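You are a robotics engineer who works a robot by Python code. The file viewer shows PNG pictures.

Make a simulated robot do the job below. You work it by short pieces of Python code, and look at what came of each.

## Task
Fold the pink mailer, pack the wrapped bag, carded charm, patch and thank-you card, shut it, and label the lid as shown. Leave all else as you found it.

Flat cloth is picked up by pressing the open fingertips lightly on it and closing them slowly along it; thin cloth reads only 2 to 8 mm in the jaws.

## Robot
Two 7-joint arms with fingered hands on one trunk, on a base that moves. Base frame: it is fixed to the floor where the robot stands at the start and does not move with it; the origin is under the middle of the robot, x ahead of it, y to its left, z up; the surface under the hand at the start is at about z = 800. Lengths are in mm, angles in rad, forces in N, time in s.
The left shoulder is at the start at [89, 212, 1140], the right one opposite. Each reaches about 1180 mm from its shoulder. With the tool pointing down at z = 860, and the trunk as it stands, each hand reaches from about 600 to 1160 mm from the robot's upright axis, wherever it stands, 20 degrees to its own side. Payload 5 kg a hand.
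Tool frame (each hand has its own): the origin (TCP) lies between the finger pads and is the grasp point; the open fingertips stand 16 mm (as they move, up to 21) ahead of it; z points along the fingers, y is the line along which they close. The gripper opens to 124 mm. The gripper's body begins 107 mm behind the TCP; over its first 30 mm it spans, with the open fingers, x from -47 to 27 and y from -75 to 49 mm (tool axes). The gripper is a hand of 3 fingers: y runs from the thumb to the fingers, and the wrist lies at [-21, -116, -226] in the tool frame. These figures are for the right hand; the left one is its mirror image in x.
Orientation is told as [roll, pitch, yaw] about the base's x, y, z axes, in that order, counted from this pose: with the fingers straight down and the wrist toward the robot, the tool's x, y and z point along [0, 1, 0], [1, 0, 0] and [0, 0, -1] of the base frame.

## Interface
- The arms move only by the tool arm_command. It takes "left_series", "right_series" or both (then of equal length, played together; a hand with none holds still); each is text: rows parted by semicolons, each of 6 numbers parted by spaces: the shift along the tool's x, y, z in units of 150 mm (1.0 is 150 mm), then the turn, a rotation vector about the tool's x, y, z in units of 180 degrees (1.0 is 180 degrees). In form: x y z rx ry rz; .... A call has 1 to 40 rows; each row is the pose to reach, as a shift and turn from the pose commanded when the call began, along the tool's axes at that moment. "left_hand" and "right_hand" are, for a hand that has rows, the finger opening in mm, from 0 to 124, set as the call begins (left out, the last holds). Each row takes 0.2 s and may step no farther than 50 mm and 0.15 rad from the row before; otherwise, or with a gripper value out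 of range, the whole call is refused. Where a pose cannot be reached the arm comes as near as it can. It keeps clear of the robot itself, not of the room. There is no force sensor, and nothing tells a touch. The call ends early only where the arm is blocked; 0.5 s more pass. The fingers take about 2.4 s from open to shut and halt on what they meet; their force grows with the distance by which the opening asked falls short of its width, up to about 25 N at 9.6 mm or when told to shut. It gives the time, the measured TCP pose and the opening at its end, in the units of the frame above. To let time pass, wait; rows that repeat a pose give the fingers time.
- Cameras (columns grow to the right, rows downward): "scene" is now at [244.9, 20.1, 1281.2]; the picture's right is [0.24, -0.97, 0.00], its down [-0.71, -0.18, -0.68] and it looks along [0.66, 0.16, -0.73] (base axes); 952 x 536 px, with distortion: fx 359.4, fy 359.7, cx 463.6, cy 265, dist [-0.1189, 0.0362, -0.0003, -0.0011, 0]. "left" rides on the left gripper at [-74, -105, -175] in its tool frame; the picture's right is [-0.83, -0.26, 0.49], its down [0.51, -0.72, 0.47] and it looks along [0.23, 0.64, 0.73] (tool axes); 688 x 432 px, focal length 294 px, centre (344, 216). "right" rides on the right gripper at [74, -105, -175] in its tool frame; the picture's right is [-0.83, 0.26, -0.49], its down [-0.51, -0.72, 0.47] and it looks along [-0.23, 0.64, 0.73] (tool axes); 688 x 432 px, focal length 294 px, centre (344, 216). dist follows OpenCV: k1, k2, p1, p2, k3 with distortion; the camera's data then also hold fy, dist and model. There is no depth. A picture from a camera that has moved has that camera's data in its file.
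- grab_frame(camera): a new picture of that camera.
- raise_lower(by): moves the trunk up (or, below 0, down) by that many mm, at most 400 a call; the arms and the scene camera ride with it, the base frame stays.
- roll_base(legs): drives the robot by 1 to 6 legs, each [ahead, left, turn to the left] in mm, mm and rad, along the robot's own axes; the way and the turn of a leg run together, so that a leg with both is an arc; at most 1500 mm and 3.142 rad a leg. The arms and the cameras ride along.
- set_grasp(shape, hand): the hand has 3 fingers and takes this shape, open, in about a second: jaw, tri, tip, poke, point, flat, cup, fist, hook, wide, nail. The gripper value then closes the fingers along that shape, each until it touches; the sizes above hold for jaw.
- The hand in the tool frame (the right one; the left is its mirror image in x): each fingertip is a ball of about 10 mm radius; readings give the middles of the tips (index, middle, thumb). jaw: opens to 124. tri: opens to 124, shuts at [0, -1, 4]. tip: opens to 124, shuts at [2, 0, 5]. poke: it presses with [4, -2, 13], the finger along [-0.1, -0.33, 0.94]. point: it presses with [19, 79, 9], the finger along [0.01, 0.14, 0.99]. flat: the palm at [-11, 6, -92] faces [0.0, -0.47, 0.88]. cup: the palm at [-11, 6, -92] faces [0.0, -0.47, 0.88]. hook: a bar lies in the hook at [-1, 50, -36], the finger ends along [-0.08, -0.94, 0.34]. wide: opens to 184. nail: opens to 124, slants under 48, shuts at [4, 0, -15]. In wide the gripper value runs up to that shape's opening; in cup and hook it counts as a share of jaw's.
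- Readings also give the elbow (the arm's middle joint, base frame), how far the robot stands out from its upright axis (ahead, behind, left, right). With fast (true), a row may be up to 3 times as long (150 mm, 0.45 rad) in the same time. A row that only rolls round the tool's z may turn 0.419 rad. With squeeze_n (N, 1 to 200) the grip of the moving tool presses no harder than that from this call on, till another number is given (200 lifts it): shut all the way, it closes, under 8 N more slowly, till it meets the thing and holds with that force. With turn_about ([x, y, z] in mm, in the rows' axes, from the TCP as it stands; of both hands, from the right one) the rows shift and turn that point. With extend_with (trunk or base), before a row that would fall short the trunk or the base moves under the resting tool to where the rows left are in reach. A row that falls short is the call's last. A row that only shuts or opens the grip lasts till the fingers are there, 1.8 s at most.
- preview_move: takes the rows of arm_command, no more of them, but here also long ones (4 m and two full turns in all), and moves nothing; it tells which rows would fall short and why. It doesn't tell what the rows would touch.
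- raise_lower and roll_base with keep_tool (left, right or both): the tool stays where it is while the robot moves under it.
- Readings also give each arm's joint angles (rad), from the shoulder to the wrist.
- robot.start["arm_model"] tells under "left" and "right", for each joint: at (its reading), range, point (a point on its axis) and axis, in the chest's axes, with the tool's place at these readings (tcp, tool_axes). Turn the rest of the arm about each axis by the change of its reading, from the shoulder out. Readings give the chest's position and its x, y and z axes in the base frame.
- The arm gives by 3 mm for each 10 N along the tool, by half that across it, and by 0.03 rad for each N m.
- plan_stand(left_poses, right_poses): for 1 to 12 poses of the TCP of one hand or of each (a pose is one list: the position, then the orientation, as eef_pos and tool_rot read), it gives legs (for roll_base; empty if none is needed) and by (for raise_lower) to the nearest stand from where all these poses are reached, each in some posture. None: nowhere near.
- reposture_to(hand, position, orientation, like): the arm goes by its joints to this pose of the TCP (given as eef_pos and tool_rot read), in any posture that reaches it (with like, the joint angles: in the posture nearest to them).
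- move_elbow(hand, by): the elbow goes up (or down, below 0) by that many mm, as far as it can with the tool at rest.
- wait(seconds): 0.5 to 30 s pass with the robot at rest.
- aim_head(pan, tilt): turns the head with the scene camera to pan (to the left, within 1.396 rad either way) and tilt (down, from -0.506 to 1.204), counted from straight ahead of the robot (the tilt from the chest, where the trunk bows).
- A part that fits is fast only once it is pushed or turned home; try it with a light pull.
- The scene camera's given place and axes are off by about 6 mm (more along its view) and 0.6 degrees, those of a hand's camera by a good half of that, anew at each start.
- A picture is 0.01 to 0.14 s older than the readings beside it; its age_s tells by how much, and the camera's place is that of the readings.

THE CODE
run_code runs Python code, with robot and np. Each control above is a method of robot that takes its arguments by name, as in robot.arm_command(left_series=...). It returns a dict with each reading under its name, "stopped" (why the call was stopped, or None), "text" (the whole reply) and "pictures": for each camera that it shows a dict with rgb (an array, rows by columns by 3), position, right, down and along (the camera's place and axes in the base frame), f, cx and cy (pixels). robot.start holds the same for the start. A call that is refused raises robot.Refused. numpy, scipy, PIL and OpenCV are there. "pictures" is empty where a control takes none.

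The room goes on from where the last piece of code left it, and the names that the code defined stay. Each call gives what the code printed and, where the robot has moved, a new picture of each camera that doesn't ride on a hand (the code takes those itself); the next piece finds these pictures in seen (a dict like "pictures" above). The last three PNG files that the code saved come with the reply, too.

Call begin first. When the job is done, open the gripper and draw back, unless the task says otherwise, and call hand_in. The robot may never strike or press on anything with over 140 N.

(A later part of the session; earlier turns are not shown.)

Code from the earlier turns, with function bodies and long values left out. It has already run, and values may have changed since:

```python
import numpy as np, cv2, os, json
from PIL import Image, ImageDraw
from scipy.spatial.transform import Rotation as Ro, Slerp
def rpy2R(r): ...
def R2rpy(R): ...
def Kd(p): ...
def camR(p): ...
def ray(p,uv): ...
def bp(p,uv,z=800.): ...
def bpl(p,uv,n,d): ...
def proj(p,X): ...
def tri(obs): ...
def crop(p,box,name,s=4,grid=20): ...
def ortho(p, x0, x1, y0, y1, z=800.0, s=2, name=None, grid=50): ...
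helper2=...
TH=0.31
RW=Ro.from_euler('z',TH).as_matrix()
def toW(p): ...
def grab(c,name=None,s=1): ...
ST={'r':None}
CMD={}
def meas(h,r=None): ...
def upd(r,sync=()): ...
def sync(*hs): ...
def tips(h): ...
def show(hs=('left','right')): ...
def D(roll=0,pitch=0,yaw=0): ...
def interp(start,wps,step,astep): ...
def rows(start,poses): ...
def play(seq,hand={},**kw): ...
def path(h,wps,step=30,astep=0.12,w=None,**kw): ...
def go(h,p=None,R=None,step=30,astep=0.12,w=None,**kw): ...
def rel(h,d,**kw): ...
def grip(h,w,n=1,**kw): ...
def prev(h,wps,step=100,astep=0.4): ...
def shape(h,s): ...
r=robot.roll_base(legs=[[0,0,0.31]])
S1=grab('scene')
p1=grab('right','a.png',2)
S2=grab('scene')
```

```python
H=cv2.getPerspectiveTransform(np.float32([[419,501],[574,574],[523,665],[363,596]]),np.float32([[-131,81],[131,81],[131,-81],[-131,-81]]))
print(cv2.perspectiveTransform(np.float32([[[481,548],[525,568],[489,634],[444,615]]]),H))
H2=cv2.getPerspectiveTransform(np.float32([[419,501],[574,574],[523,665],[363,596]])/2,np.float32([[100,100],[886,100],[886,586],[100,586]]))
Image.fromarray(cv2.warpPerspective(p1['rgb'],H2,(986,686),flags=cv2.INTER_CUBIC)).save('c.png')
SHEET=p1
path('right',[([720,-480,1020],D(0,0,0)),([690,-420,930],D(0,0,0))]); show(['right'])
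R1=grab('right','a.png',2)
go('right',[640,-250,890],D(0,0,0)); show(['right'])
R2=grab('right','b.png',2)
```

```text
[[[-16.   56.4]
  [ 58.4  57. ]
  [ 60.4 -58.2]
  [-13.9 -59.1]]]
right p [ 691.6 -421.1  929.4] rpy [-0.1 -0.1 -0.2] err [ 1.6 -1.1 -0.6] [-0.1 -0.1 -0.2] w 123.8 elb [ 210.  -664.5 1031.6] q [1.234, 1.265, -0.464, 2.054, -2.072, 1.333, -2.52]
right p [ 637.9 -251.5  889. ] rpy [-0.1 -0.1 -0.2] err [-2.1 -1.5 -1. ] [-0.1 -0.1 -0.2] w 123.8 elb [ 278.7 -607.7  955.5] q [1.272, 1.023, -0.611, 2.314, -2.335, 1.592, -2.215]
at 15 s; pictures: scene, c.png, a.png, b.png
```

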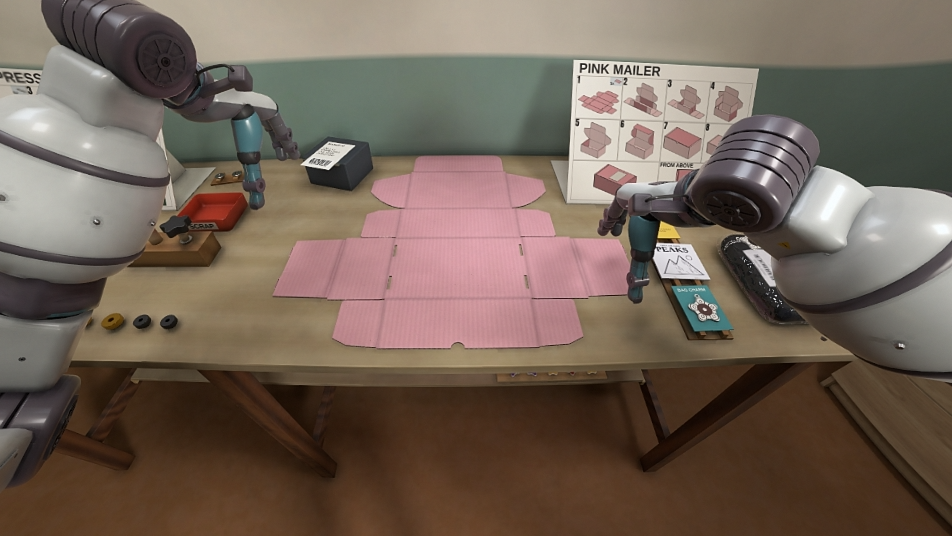

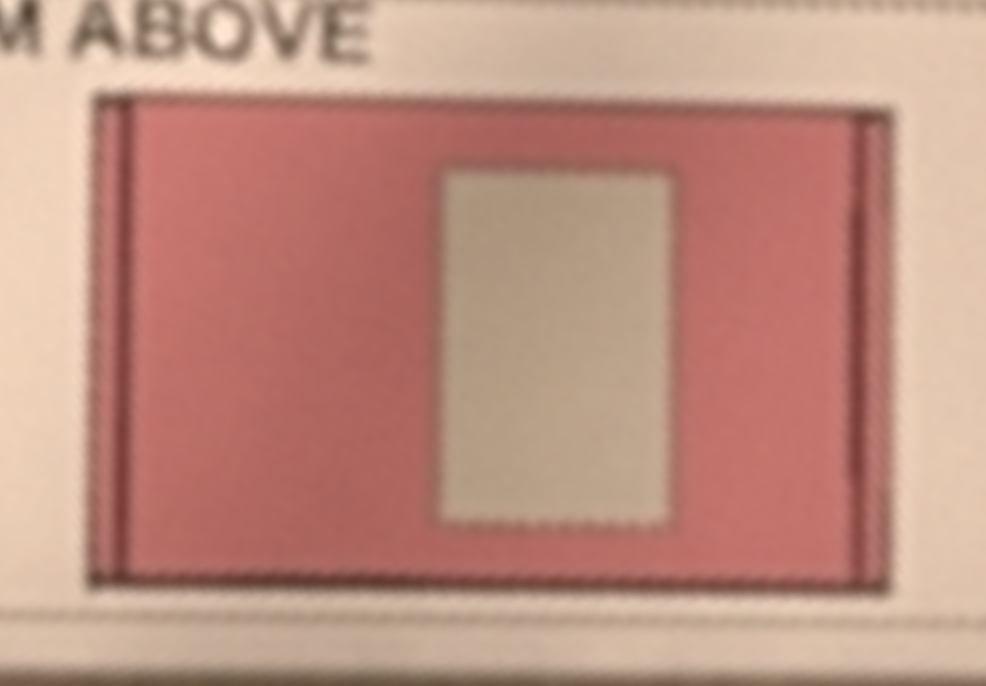

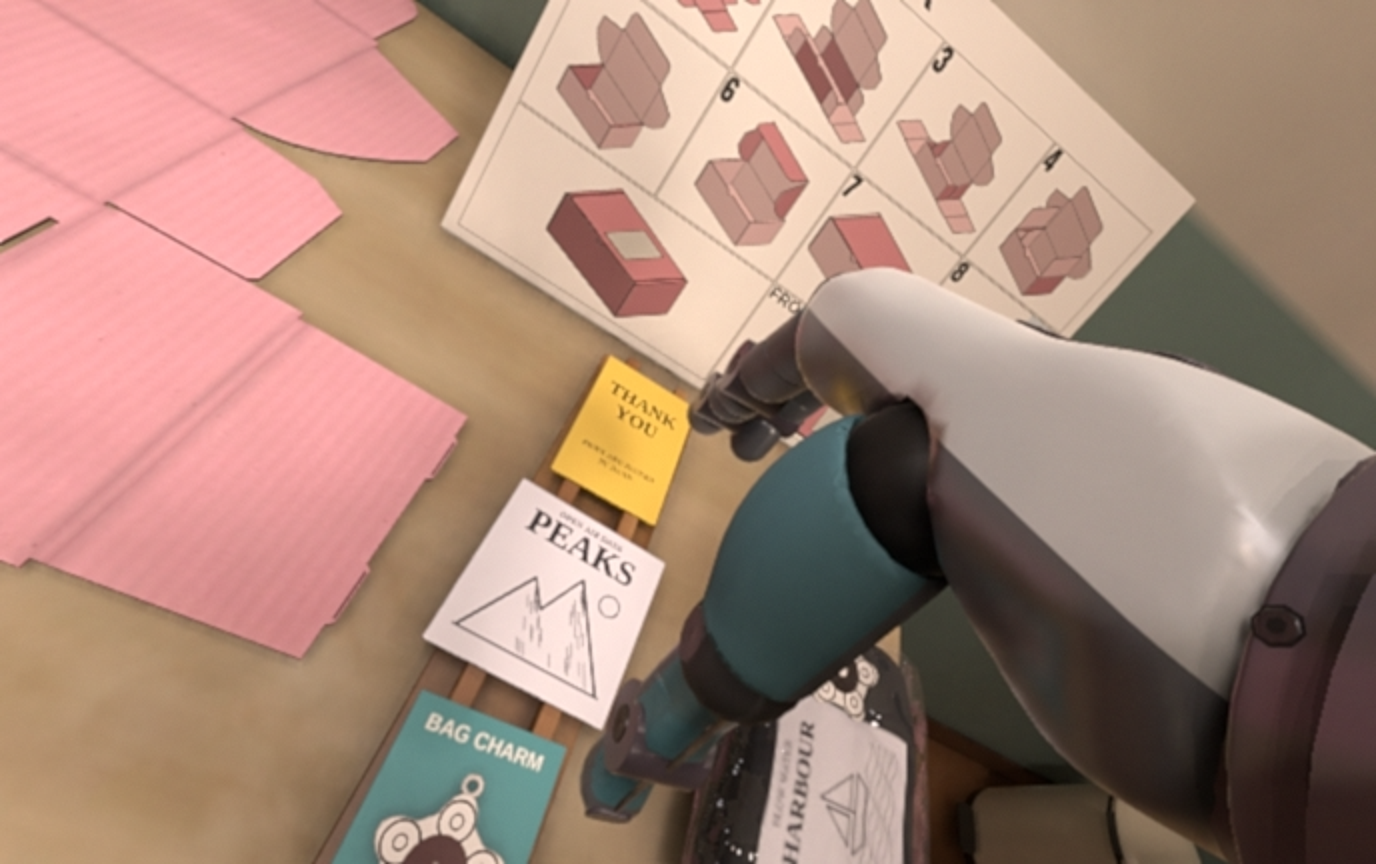

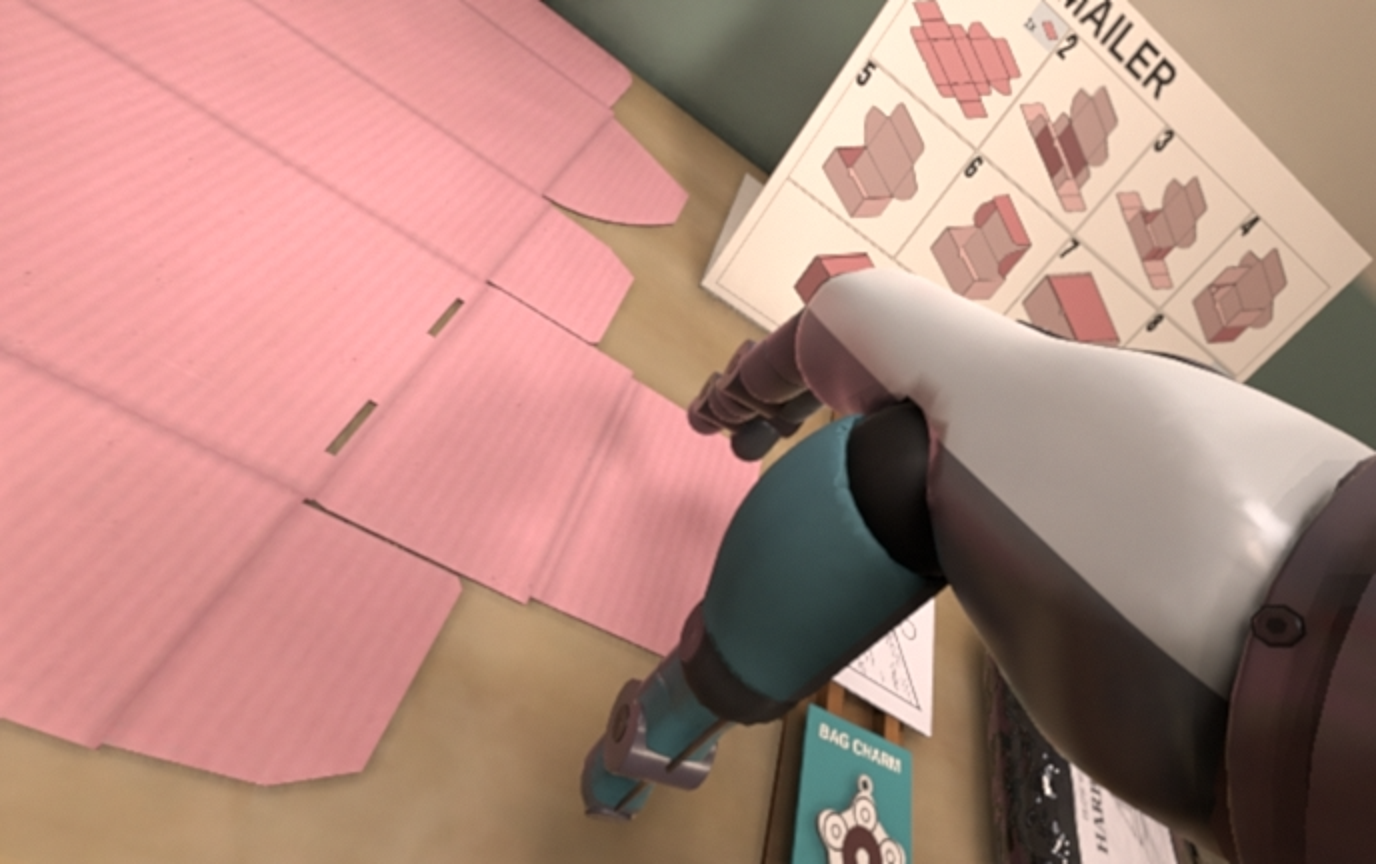

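```python
def h2(u,v): return (u/2-.25,v/2-.25)
for n,a,b in [('baseBR',(106,203),(487,283)),('sw far',(301,314),(633,372)),('sw near',(22,566),(527,602)),('ear1',(341,213),(633,278)),('ear2',(256,279),(597,344)),('wing1',(458,134),(688,195)),('wing2',(426,160),(673,224)),('lidh',(235,120),(545,197)),('lidtop',(375,42),(612,109)),('sheet',(442,225),(702,285))]:
    print(n,*tri([(R1,h2(*a)),(R2,h2(*b))]))
go('right',[650,-300,1000]);
go('left',[690,440,930],D()); show(['left'])
L1=grab('left','a.png',2)
go('left',[640,270,890],D()); show(['left'])
L2=grab('left','b.png',2)
```

```text
baseBR [ 782.5 -115.2  798. ] [0.9, 0.7]
sw far [ 782.5 -214.8  797.7] [0.1, 0.1]
sw near [ 625.8 -217.   798.1] [0.2, 0.1]
ear1 [ 860.7 -186.   797. ] [0.5, 0.4]
ear2 [ 787.1 -187.   798. ] [0.5, 0.5]
wing1 [ 994.1 -191.3  795.9] [0.4, 0.3]
wing2 [ 947.8 -191.9  795.2] [0.9, 0.8]
lidh [ 879.  -107.9  798.6] [0.5, 0.4]
lidtop [1031.8 -101.1  796.9] [0.3, 0.2]
sheet [ 896.6 -232.5  799.2] [0.7, 0.6]
left p [690.4 438.8 930.6] rpy [-0.  -0.3 -0.1] err [ 0.4 -1.2  0.6] [-0.  -0.3 -0.1] w 123.4 elb [243.1 596.  893.4] q [1.023, 0.923, -0.007, 2.035, 0.895, -1.641, 0.368]
left p [639.  269.1 889.5] rpy [ 0.3 -0.3 -0.1] err [-1.  -0.9 -0.5] [ 0.3 -0.3 -0.1] w 123.4 elb [277.6 540.8 843. ] q [1.049, 0.773, -0.248, 2.306, 0.684, -1.789, 0.654]
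at 20 s; pictures: scene, a.png, b.png
```

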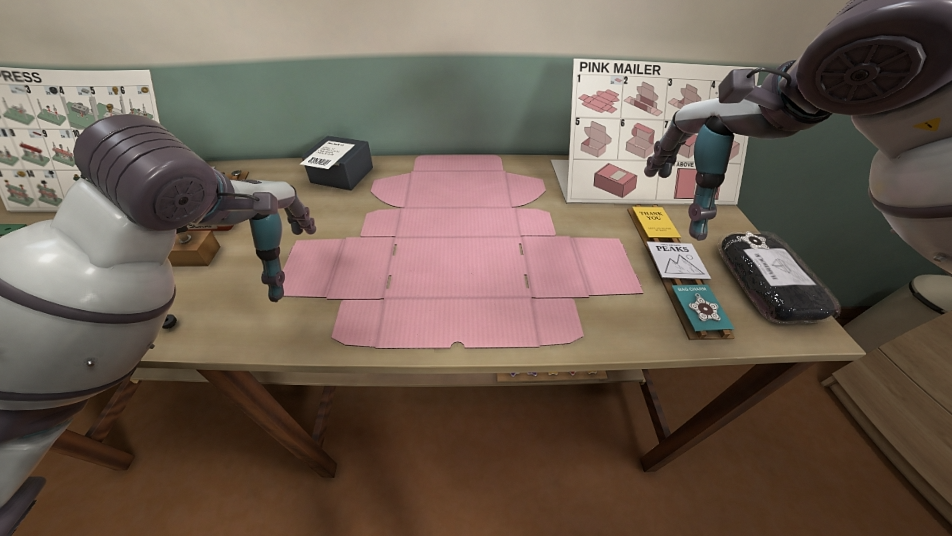

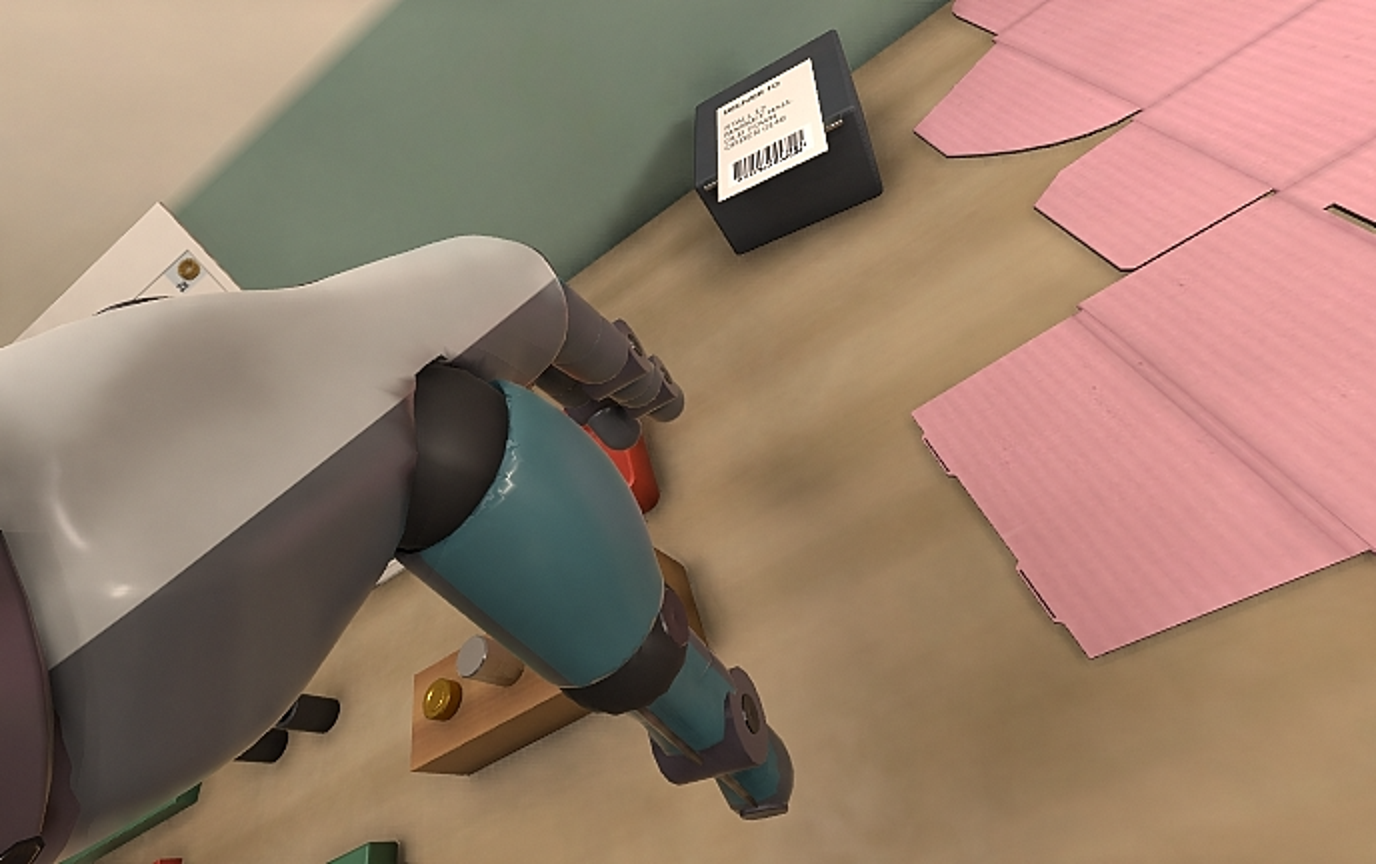

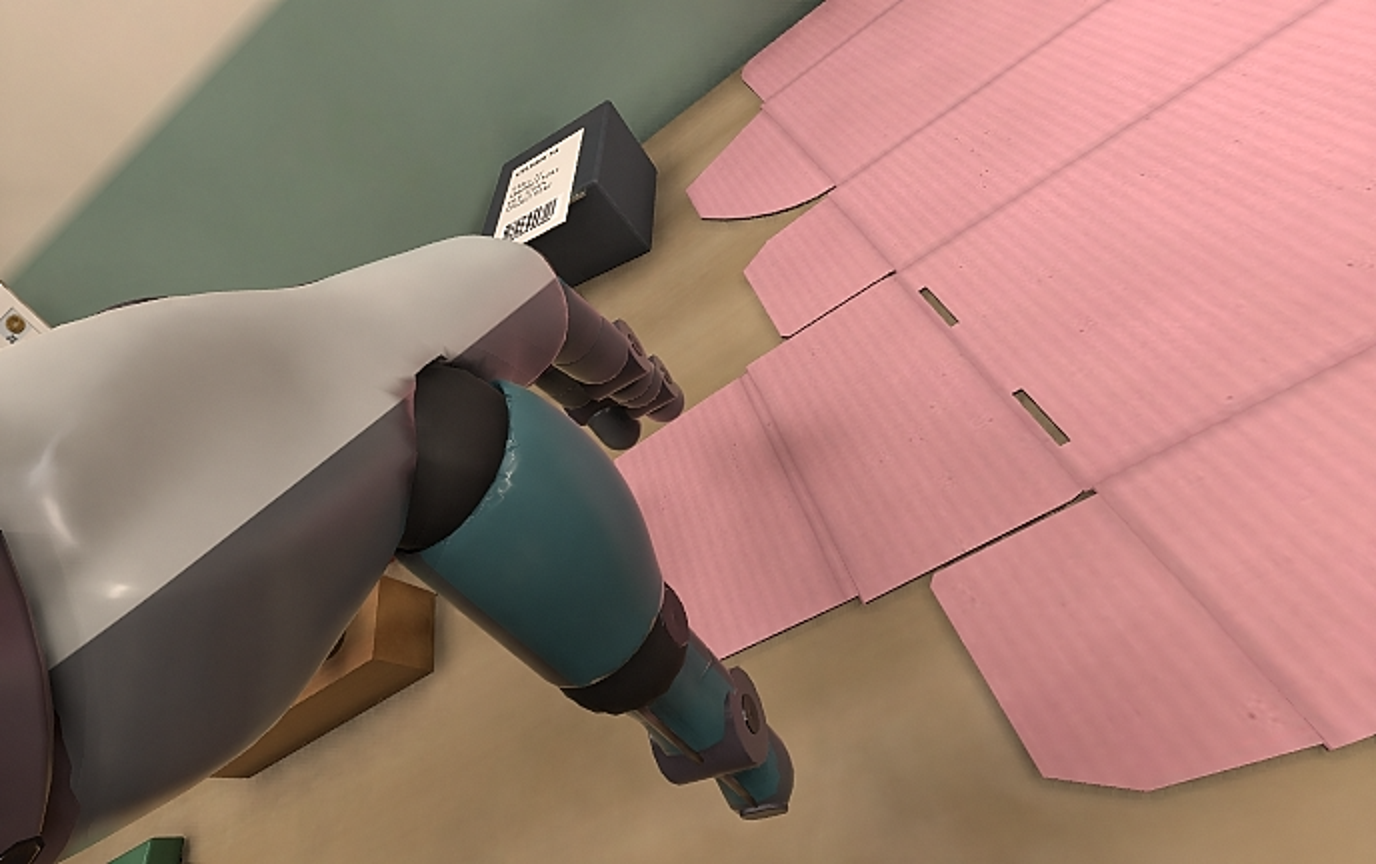

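```python
helper3 = r'''
from scipy.optimize import least_squares
AM=robot.start['arm_model']
def chest(r=None):
    r=r or ST['r']
    return RW.T@np.array(r['chest position'],float), RW.T@np.array(r['chest axes'],float).T
def fk(h,q,ch=None):
    m=AM[h];c,C=ch or chest()
    R=np.eye(3);t=np.zeros(3);pts=[]
    for i in range(7):
        a=np.array(m['axis'][i]);a=a/np.linalg.norm(a);p=np.array(m['point'][i])
        pts.append(c+C@(R@p+t))
        Ri=Ro.from_rotvec(a*(q[i]-m['at'][i])).as_matrix()
        t=t+R@(p-Ri@p);R=R@Ri
    return c+C@(R@np.array(m['tcp'])+t), C@R@np.array(m['tool_axes']).T, np.array(pts)
def ik(h,p,R,q0=None,ch=None,elz=None,wq=3.):
    q0=np.array(ST['r'][h+'_joint angles'] if q0 is None else q0,float);rg=np.array(AM[h]['range'])
    ch=ch or chest()
    def f(q):
        P,Rr,pts=fk(h,q,ch)
        e=[P-p,300*Ro.from_matrix(Rr@R.T).as_rotvec(),wq*(q-q0)]
        if elz is not None: e.append([0.1*(pts[3][2]-elz)])
        return np.concatenate(e)
    s=least_squares(f,np.clip(q0,rg[:,0]+.04,rg[:,1]-.04),bounds=(rg[:,0]+.03,rg[:,1]-.03))
    return s.x,np.linalg.norm(f(s.x)[:6]),fk(h,s.x,ch)[2]
def q2(q): return '['+' '.join('%.2f'%v for v in q)+']'
'''
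open('helper3.py','w').write(helper3); exec(helper3)
for h in ['left','right']:
    P,R,pts=fk(h,ST['r'][h+'_joint angles']); print(P,meas(h)[0],np.degrees(R2rpy(R)));print(pts)
ql=ST['r']['left_joint angles']
for p in [[700,130,820],[550,0,820],[900,100,820],[700,330,820]]:
  for yaw in [30,0,-45,-90,-135]:
    for pit in [0,-30]:
        q,e,pts=ik('left',np.array(p,float),D(0,pit,yaw),ql)
        print(p,yaw,pit,q2(q),round(e,1),pts[3],pts[5])
```

```text
[637.6 269.1 889.6] [639.  269.1 889.5] [ 0.4 -0.3 -0. ]
[[  88.3  127.1 1139.5]
 [  88.3  210.9 1139.5]
 [ 134.2  311.2 1047.7]
 [ 275.2  539.   843.6]
 [ 375.   468.8  923.4]
 [ 520.8  289.  1114.8]
 [ 554.   289.3 1071. ]]
[ 648.3 -301.4  998.3] [ 648.3 -300.9  997.9] [ 0.   0.  -0.2]
[[  88.6 -128.8 1139.4]
 [  88.6 -212.5 1139.4]
 [ 140.6 -338.6 1094.6]
 [ 294.1 -624.4 1004.2]
 [ 391.  -541.1 1074.4]
 [ 532.6 -322.5 1223.9]
 [ 565.6 -322.6 1180. ]]
[700, 130, 820] 30 0 [1.44 0.61 -0.94 2.09 0.42 -1.98 1.44] 0.2 [408.8 463.3 887.1] [ 589.    90.8 1045.5]
[700, 130, 820] 30 -30 [1.08 0.45 -0.83 2.19 -0.49 -1.85 1.12] 0.1 [320.4 394.3 761.8] [504.8  42.  957.4]
[700, 130, 820] 0 0 [1.16 0.51 -0.55 2.13 0.40 -1.77 0.72] 0.0 [344.5 430.5 798.5] [ 584.2  151.4 1045.5]
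[700, 130, 820] 0 -30 [0.87 0.57 -0.55 2.30 -0.12 -1.30 0.79] 0.1 [234.6 451.6 751.1] [487.  151.4 957.4]
[700, 130, 820] -45 0 [1.16 0.58 -0.44 2.01 0.93 -1.53 -0.03] 0.0 [336.6 461.2 814.1] [ 633.2  227.  1045.5]
[700, 130, 820] -45 -30 [0.82 0.63 -0.24 2.11 1.03 -0.93 -0.25] 0.1 [212.8 486.6 767.2] [564.5 295.7 957.4]
[700, 130, 820] -90 0 [1.24 0.45 -0.37 1.76 1.29 -1.79 -0.82] 0.1 [380.3 409.9 815.1] [ 721.4  245.8 1045.5]
[700, 130, 820] -90 -30 [1.06 0.29 -0.01 1.67 1.52 -1.75 -1.03] 0.1 [330.4 349.2 749.1] [721.4 343.  957.4]
[700, 130, 820] -135 0 [1.49 0.50 -0.70 1.53 1.62 -1.98 -1.44] 0.1 [444.5 418.8 894.4] [ 796.9  196.8 1045.5]
[700, 130, 820] -135 -30 [1.52 0.50 -0.77 1.20 2.09 -1.98 -1.55] 0.2 [452.4 416.8 904.7] [865.6 265.5 957.4]
[550, 0, 820] 30 0 [2.01 0.47 -1.68 2.30 0.89 -1.98 2.28] 0.2 [ 526.6  394.3 1073.3] [ 439.1  -39.2 1045.5]
[550, 0, 820] 30 -30 [0.84 0.11 -1.00 2.31 -1.00 -1.98 0.90] 0.1 [229.7 235.7 681.8] [354.8 -87.9 957.4]
[550, 0, 820] 0 0 [1.36 0.50 -1.05 2.39 0.39 -1.98 1.25] 0.2 [405.8 414.9 843.4] [ 434.2   21.6 1045.4]
[550, 0, 820] 0 -30 [0.88 0.41 -0.98 2.48 -0.52 -1.65 0.90] 4.9 [238.4 375.7 714.7] [339.9  17.6 955.1]
[550, 0, 820] -45 0 [1.11 0.49 -0.67 2.35 0.71 -1.66 0.32] 0.0 [329.5 416.  779. ] [ 483.2   97.1 1045.5]
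[550, 0, 820] -45 -30 [0.75 0.66 -0.55 2.46 0.51 -0.95 0.24] 0.1 [183.5 488.1 759.7] [414.5 165.8 957.4]
[550, 0, 820] -90 0 [1.15 0.43 -0.57 2.15 1.21 -1.70 -0.45] 0.0 [349.6 393.7 781.1] [ 571.4  115.8 1045.5]
[550, 0, 820] -90 -30 [0.84 0.32 -0.21 2.11 1.45 -1.51 -0.78] 0.1 [235.2 355.2 706.2] [571.4 213.  957.4]
[550, 0, 820] -135 0 [1.28 0.34 -0.65 1.93 1.53 -1.98 -1.06] 0.1 [404.5 350.6 806.8] [ 647.    66.8 1045.5]
[550, 0, 820] -135 -30 [1.15 0.27 -0.43 1.71 1.84 -1.98 -1.15] 0.1 [364.  322.2 763. ] [715.7 135.5 957.4]
[900, 100, 820] 30 0 [1.46 0.24 -0.65 1.50 0.11 -1.77 1.01] 0.1 [467.4 302.7 860.2] [ 789.    60.7 1045.5]
[900, 100, 820] 30 -30 [1.33 0.29 -0.81 1.66 -0.38 -1.59 1.15] 0.1 [422.8 322.4 814.2] [704.8  12.  957.4]
[900, 100, 820] 0 0 [1.43 0.32 -0.60 1.55 0.37 -1.54 0.56] 0.0 [451.2 343.1 854.9] [ 784.1  121.4 1045.5]
[900, 100, 820] 0 -30 [1.18 0.39 -0.60 1.79 -0.05 -1.11 0.72] 0.1 [366.1 372.6 783.4] [686.9 121.4 957.4]
[900, 100, 820] -45 0 [1.45 0.33 -0.49 1.40 0.87 -1.43 -0.30] 0.1 [457.9 352.5 868.5] [ 833.2  197.  1045.5]
[900, 100, 820] -45 -30 [1.18 0.37 -0.30 1.57 1.06 -0.98 -0.51] 0.1 [370.  375.5 787.8] [764.4 265.8 957.4]
[900, 100, 820] -90 0 [1.60 0.21 -0.40 1.02 1.11 -1.73 -1.17] 0.2 [504.8 297.1 917.7] [ 921.2  215.8 1045.5]
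[900, 100, 820] -90 -30 [1.50 0.16 -0.06 0.91 1.34 -1.72 -1.36] 0.2 [485.7 284.8 881.1] [921.2 313.  957.4]
[900, 100, 820] -135 0 [1.89 0.08 -0.67 0.43 1.24 -1.98 -2.03] 0.6 [ 557.5  228.  1041. ] [ 996.3  166.8 1045.6]
[900, 100, 820] -135 -30 [2.02 0.13 -1.93 0.22 2.83 -1.98 -2.14] 58.6 [ 560.8  241.4 1062.6] [996.4 242.4 981.3]
[700, 330, 820] 30 0 [1.03 0.70 -0.31 2.11 0.34 -1.84 0.95] 0.0 [279.4 511.5 818.2] [ 589.   290.6 1045.5]
[700, 330, 820] 30 -30 [0.81 0.73 -0.41 2.27 -0.25 -1.54 1.07] 0.1 [202.4 519.3 790.2] [504.8 242.  957.4]
[700, 330, 820] 0 0 [0.96 0.80 -0.22 2.09 0.66 -1.55 0.51] 0.0 [246.3 548.  837. ] [ 584.2  351.4 1045.5]
[700, 330, 820] 0 -30 [0.58 0.72 -0.03 2.26 0.27 -1.00 0.55] 0.1 [120.9 527.3 780.4] [487.  351.4 957.4]
[700, 330, 820] -45 0 [1.00 0.76 -0.11 1.90 1.16 -1.52 -0.36] 0.1 [260.4 537.3 832.9] [ 633.2  427.  1045.5]
[700, 330, 820] -45 -30 [0.74 0.48 0.29 1.93 1.33 -1.31 -0.71] 0.1 [187.2 442.6 731.2] [564.5 495.8 957.4]
[700, 330, 820] -90 0 [1.17 0.63 -0.13 1.64 1.40 -1.91 -1.09] 0.1 [333.6 489.5 835.6] [ 721.4  445.8 1045.5]
[700, 330, 820] -90 -30 [1.10 0.45 0.20 1.45 1.62 -1.98 -1.20] 0.1 [330.6 424.9 785.1] [721.4 543.  957.4]
[700, 330, 820] -135 0 [1.54 0.81 -0.79 1.44 1.77 -1.98 -1.73] 0.2 [386.7 541.  960.3] [ 796.9  396.7 1045.5]
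[700, 330, 820] -135 -30 [1.90 0.80 -1.52 1.02 2.50 -1.98 -2.01] 0.7 [ 436.4  528.6 1050.1] [865.1 465.4 957.6]
at 20 s; pictures: none, as the robot has not moved
```

```python
def repost(h,p,R,like):
    r=robot.reposture_to(hand=h,position=[float(v) for v in RW@np.array(p,float)],orientation=[float(v) for v in R2rpy(RW@R)],like=[float(v) for v in like])
    upd(r,[h]); return r
go('left',[650,300,1000])
r=robot.move_elbow(hand='left',by=90); upd(r); show(['left'])
ql=ST['r']['left_joint angles']
go('right',[700,-300,1100],D(0,-45,0)); show(['right'])
q,e,pts=ik('right',np.array([700,-300,1100.]),D(0,-45,0),ql); print(q2(q),e)
try:
    r=repost('right',[700,-300,1100],D(0,-45,0),q); show()
except robot.Refused as ex: print(ex)
```

```text
left p [ 651.4  300.4 1001.1] rpy [ 0.3  0.  -0. ] err [1.4 0.4 1.1] [ 0.3  0.  -0. ] w 124.0 elb [ 282.7  640.6 1053.1] q [1.625, 1.166, -0.726, 2.239, 1.093, -1.58, 0.881]
right p [ 698.9 -304.5 1099.3] rpy [ -0.  -44.9  -0.1] err [-1.1 -4.5 -0.7] [ 0.   0.1 -0.1] w 123.8 elb [ 218.8 -649.5  998.4] q [1.136, 1.189, -0.309, 2.435, -2.77, 1.15, -2.115]
[1.39 1.32 -0.63 2.44 0.33 -1.10 1.21] 0.0827131776185999
left p [ 651.8  300.5 1001.5] rpy [ 0.2 -0.1 -0. ] err [1.8 0.5 1.5] [ 0.2 -0.1  0. ] w 124.0 elb [ 281.5  642.  1053.4] q [1.621, 1.168, -0.724, 2.239, 1.093, -1.576, 0.881]
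right p [ 700.4 -298.2 1099.9] rpy [  0.3 -45.   -0.1] err [0. 0. 0.] [0. 0. 0.] w 123.8 elb [ 210.8 -668.9 1067.9] q [1.395, 1.323, -0.627, 2.435, 0.342, -1.096, 1.206]
at 30 s; pictures: scene
```

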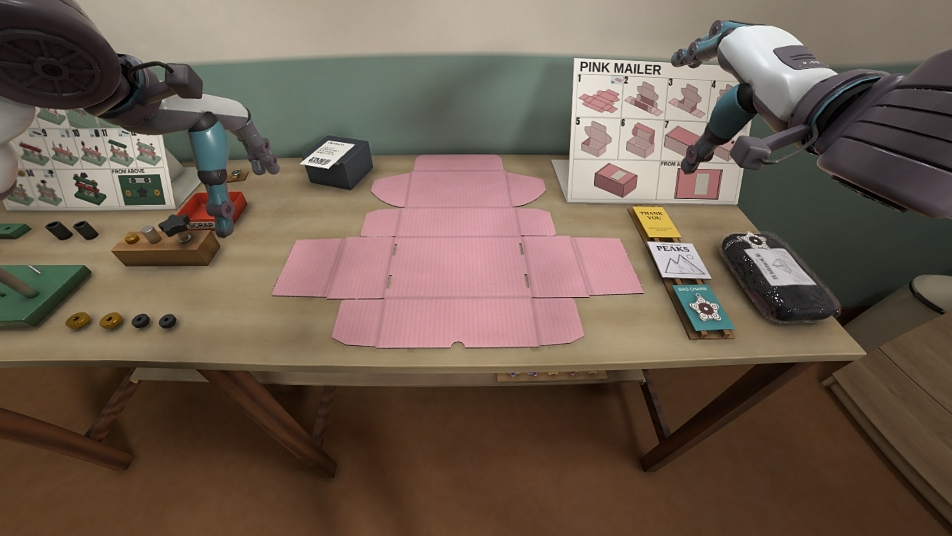

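```python
CAL={'left':[L1,L2],'right':[R1,R2],'scene':[S1,S2]}
for h,s in [('left',1),('right',-1)]:
    c=14
    for (x,y,z,pit,yaw) in [(680,220,980,0,0),(720,170,960,0,-45),(780,150,960,0,-90),(800,220,1000,15,-60),(650,150,980,0,-20),(700,250,900,-20,-50)]:
        ok=go(h,[x,c+s*y,z],D(0,pit,s*yaw),step=45,astep=0.14)
        upd(robot.wait(seconds=0.5))
        CAL[h].append(grab(h)); show([h])
    go(h,[680,c+s*380,1020],D(0,0,-s*30),step=45)
for pan,tilt in [(0.3,0.9),(-0.3,0.7),(0,1.1),(0,0.6),(0,0.8)]:
    upd(robot.aim_head(pan=pan,tilt=tilt)); CAL['scene'].append(grab('scene'))
def mont(ps,name,cols=3,s=0.7):
    ims=[cv2.resize(p['rgb'] if isinstance(p,dict) else p,None,fx=s,fy=s,interpolation=cv2.INTER_AREA) for p in ps]
    while len(ims)%cols: ims.append(ims[0]*0)
    Image.fromarray(np.vstack([np.hstack(ims[i:i+cols]) for i in range(0,len(ims),cols)])).save(name)
mont(CAL['left'][2:]+CAL['right'][2:],'a.png')
```

```text
left p [683.5 234.7 980.7] rpy [ 0.1  0.1 -0.1] err [3.5 0.7 0.7] [ 0.1  0.1 -0.1] w 124.0 elb [ 352.   598.3 1020.1] q [1.653, 0.983, -0.796, 2.192, 0.974, -1.658, 0.941]
left p [719.5 183.8 960.8] rpy [  0.2   0.3 -45. ] err [-0.5 -0.2  0.8] [ 0.4  0.1 -0. ] w 124.0 elb [ 375.8  571.  1005.9] q [1.635, 0.906, -0.796, 1.967, 1.328, -1.37, 0.105]
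left p [778.6 162.  959.1] rpy [  0.2  -0.1 -90.1] err [-1.4 -2.  -0.9] [-0.1 -0.2 -0.1] w 124.0 elb [ 455.6  490.2 1006.2] q [1.742, 0.679, -0.819, 1.525, 1.7, -1.587, -0.815]
left p [ 801.1  232.7 1001.3] rpy [  0.2  15.3 -60.3] err [ 1.1 -1.3  1.3] [ 0.3  0.  -0.3] w 124.0 elb [ 457.1  511.7 1062. ] q [1.894, 0.731, -0.922, 1.52, 1.468, -1.667, -0.342]
left p [649.7 161.9 981.4] rpy [ -0.1   0.1 -20.1] err [-0.3 -2.1  1.4] [-0.1  0.1 -0.1] w 124.0 elb [ 372.1  585.4 1028.9] q [1.707, 0.948, -0.862, 2.243, 1.103, -1.532, 0.757]
left p [701.7 262.4 900.8] rpy [  0.1 -19.8 -50. ] err [ 1.7 -1.6  0.8] [0.2 0.1 0.1] w 124.0 elb [ 228.8  653.2 1027.5] q [1.332, 1.244, -0.754, 2.012, 1.639, -0.73, -0.332]
right p [ 680.1 -205.4  978.6] rpy [-0.1 -0.3  0.1] err [ 0.1  0.6 -1.4] [-0.1 -0.3  0.1] w 123.8 elb [ 373.1 -580.7 1015.9] q [1.653, 0.929, -0.815, 2.21, 0.935, -1.696, 0.984]
right p [ 720.6 -156.6  958.4] rpy [-0.1 -0.1 44.7] err [ 0.6 -0.6 -1.6] [ 0.  -0.1 -0.3] w 123.8 elb [ 389.4 -556.1  996. ] q [1.632, 0.86, -0.796, 1.979, 1.285, -1.384, 0.148]
right p [ 780.3 -140.5  958.4] rpy [ 0.1  0.1 89.8] err [ 0.3 -4.5 -1.6] [-0.1  0.1 -0.2] w 123.8 elb [ 463.  -478.2 1003.6] q [1.749, 0.648, -0.822, 1.527, 1.679, -1.581, -0.782]
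right p [ 800.5 -208.7  999.3] rpy [ 0.  15.  59.6] err [ 0.5 -2.7 -0.7] [ 0.  -0.  -0.4] w 123.8 elb [ 465.6 -498.5 1059.9] q [1.894, 0.703, -0.92, 1.534, 1.452, -1.665, -0.298]
right p [ 650.2 -137.8  979.5] rpy [-0.1  0.1 19.8] err [ 0.2 -1.8 -0.5] [-0.1  0.1 -0.2] w 123.8 elb [ 391.3 -563.6 1019.9] q [1.707, 0.89, -0.88, 2.244, 1.059, -1.569, 0.799]
right p [ 700.6 -238.3  898.9] rpy [ -0.1 -20.1  49.7] err [ 0.6 -2.3 -1.1] [-0.  -0.1 -0.3] w 123.8 elb [ 238.6 -652.  1018.6] q [1.34, 1.213, -0.766, 2.04, 1.557, -0.728, -0.248]
at 65 s; pictures: scene, a.png
```

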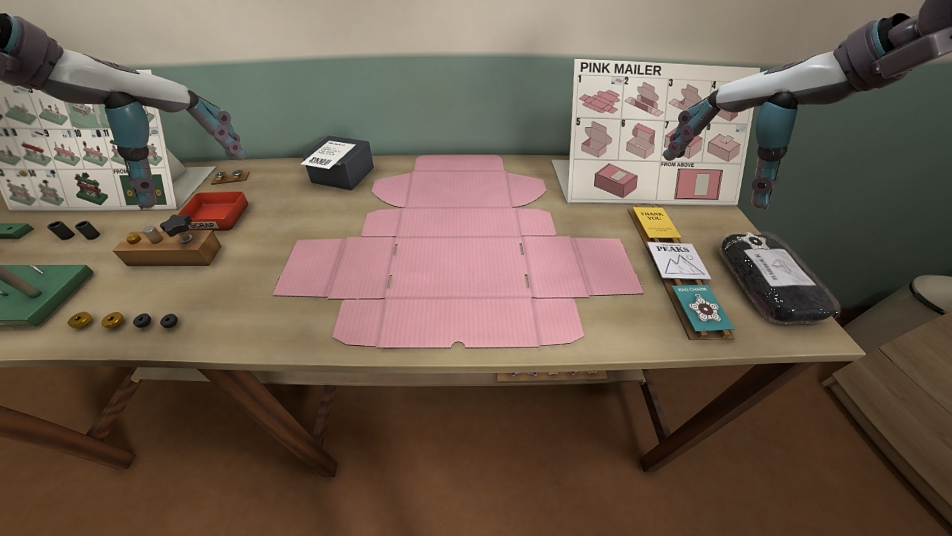

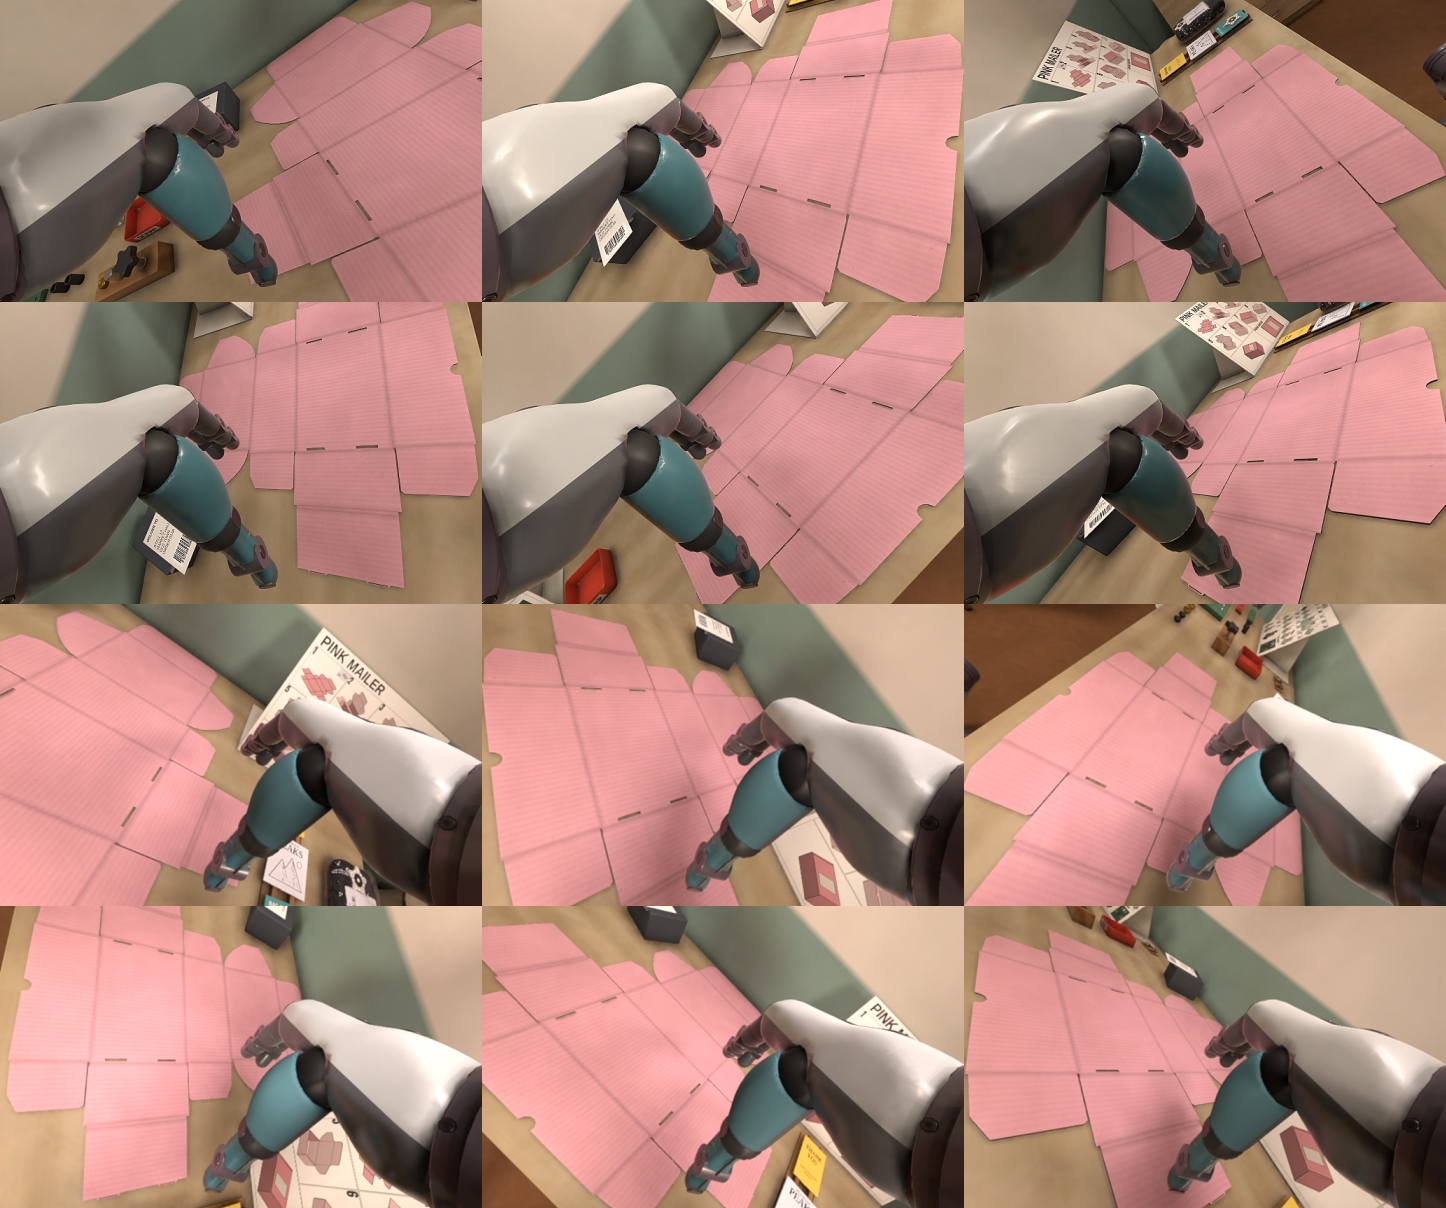

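```python
from scipy.spatial import cKDTree
import pickle
handpoly=np.array([[0,160],[240,108],[295,130],[352,195],[345,230],[335,260],[345,300],[405,370],[402,420],[360,420],[300,365],[200,290],[150,380],[0,432]])
def edges(p,cam):
    im=p['rgb'].astype(np.float32);up=3
    im=cv2.resize(cv2.GaussianBlur(im,(0,0),0.6),None,fx=up,fy=up,interpolation=cv2.INTER_CUBIC)
    R,G,B=im[...,0],im[...,1],im[...,2]
    sc=(R+B-2*G)
    core=(sc>45)&(R>150)
    hi=np.median(sc[core]);
    m=(sc>hi*0.45)&(R>110)
    n,lab,st,_=cv2.connectedComponentsWithStats(m.astype('u1'))
    m=np.isin(lab,[i for i in range(1,n) if st[i,4]>30000]).astype('u1')
    m=cv2.morphologyEx(m,cv2.MORPH_CLOSE,np.ones((3,3)))
    cs,_=cv2.findContours(m,cv2.RETR_LIST,cv2.CHAIN_APPROX_NONE)
    ok=np.ones(p['rgb'].shape[:2],'u1');ok[:4]=0;ok[-4:]=0;ok[:,:4]=0;ok[:,-4:]=0
    if cam!='scene':
        hp=handpoly.copy()
        if cam=='right': hp[:,0]=687-hp[:,0]
        cv2.fillPoly(ok,[hp],0);ok=cv2.erode(ok,np.ones((7,7)))
    out=[]
    for c in cs:
        if len(c)<90: continue
        c=(c[:,0,:]+.5)/up-.5
        out.append(c[ok[np.round(c[:,1]).astype(int).clip(0,ok.shape[0]-1),np.round(c[:,0]).astype(int).clip(0,ok.shape[1]-1)]>0])
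    return np.vstack(out)
def corr(p,x):
    q=dict(p);C=camR(p);q['position']=p['position']+C@x[:3]
    C=C@Ro.from_rotvec(np.radians(x[3:6])).as_matrix()
    q['right'],q['down'],q['along']=C.T
    return q
items=[]
for ci,cam in enumerate(['left','right','scene']):
    for p in CAL[cam]:
        e=edges(p,cam);v=ray(p,e)@camR(p)
        X=bp(p,e,798)
        k=(X[:,0]>480)&(X[:,0]<1150)&(abs(X[:,1]-14)<360)&~((X[:,0]>890)&(X[:,1]<-215))
        items.append((ci,p,v[k]))
def pts_(x,it,idx=slice(None)):
    ci,p,v=it;q=corr(p,x[6*ci:6*ci+6]);w=v[idx]@camR(q).T;o=q['position']
    return (o+w*((x[18]-o[2])/w[:,2])[:,None])[:,:2]
x=np.zeros(19);x[18]=798
for itr,th in enumerate([25,15,10,6,4,3,3,3]):
    P=[pts_(x,it) for it in items];T=[cKDTree(a) for a in P];M=[]
    for i in range(len(items)):
        for j in range(len(items)):
            if i==j: continue
            ii=np.arange(np.random.randint(40),len(P[i]),40)
            d,jj=T[j].query(P[i][ii],k=12)
            k=d[:,0]<th
            if k.sum()<5: continue
            ii=ii[k];jj=jj[k];nb=P[j][jj];nb=nb-nb.mean(1,keepdims=True)
            w,V=np.linalg.eigh(np.einsum('nki,nkj->nij',nb,nb));n=V[:,:,0]
            dd=P[i][ii]-P[j][jj[:,0]]
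            k=(w[:,0]<0.15*w[:,1])&(abs((dd*V[:,:,1]).sum(1))<1.5)
            M.append((i,j,ii[k],jj[k,0],n[k]))
    def f(x):
        P=[pts_(x,it) for it in items]
        r=[((P[i][ii]-P[j][jj])*n).sum(1) for i,j,ii,jj,n in M]
        return np.concatenate(r+[x[:18]/np.array([3,3,3,.3,.3,.3]*2+[6,6,9,.6,.6,.6])*3])
    s=least_squares(f,x,loss='soft_l1',f_scale=1.,x_scale=np.array([3,3,3,.3,.3,.3]*3+[3]),max_nfev=8);x=s.x
    print(itr,np.median(abs(s.fun)),np.round(x,2).tolist())
XC=x.copy()
P=[pts_(x,it) for it in items]
img=np.full((1400,1500,3),255,'u1')
for it,a in zip(items,P):
    u=((389-a[:,1])*2).astype(int).clip(0,1499);v=((1180-a[:,0])*2).astype(int).clip(0,1399)
    img[v,u]=[(255,0,0),(0,160,0),(0,0,255)][it[0]]
Image.fromarray(img).save('a.png')
```

```text
0 1.1890485408413611 [0.06, 1.14, 4.12, 0.04, -0.19, 0.05, 2.37, -2.07, -0.22, -0.05, 0.35, -0.04, 1.22, 6.39, 0.25, -0.06, 0.13, 0.12, 803.3]
1 0.8569488495616491 [0.56, 1.63, 3.85, 0.09, -0.26, 0.11, 1.29, -3.82, -2.26, -0.22, 0.59, -0.06, 0.41, 7.64, 0.23, -0.01, 0.21, 0.14, 804.0]
2 0.8204397788004991 [0.56, 1.64, 3.76, 0.09, -0.27, 0.11, 1.22, -3.97, -2.52, -0.23, 0.62, -0.06, 0.28, 7.69, 0.21, -0.0, 0.22, 0.15, 804.12]
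3 0.8242287796297687 [0.65, 1.58, 3.78, 0.09, -0.27, 0.11, 1.24, -4.0, -2.56, -0.24, 0.62, -0.06, 0.22, 7.63, 0.23, -0.01, 0.23, 0.15, 804.18]
4 0.8159727027134348 [0.7, 1.61, 3.82, 0.09, -0.28, 0.11, 1.23, -3.98, -2.49, -0.24, 0.61, -0.06, 0.21, 7.61, 0.22, -0.01, 0.23, 0.14, 804.16]
5 0.7745778391845244 [0.79, 1.53, 4.07, 0.09, -0.27, 0.11, 1.15, -3.81, -2.16, -0.23, 0.6, -0.06, 0.31, 7.48, 0.35, -0.03, 0.23, 0.14, 804.04]
6 0.7686401411499416 [0.78, 1.54, 4.12, 0.1, -0.27, 0.11, 1.15, -3.78, -2.1, -0.23, 0.6, -0.06, 0.32, 7.39, 0.33, -0.04, 0.23, 0.14, 804.05]
7 0.7712372029832152 [0.79, 1.52, 4.13, 0.1, -0.27, 0.11, 1.18, -3.83, -2.12, -0.24, 0.6, -0.06, 0.27, 7.43, 0.35, -0.03, 0.23, 0.14, 804.07]
at 65 s; pictures: a.png
```

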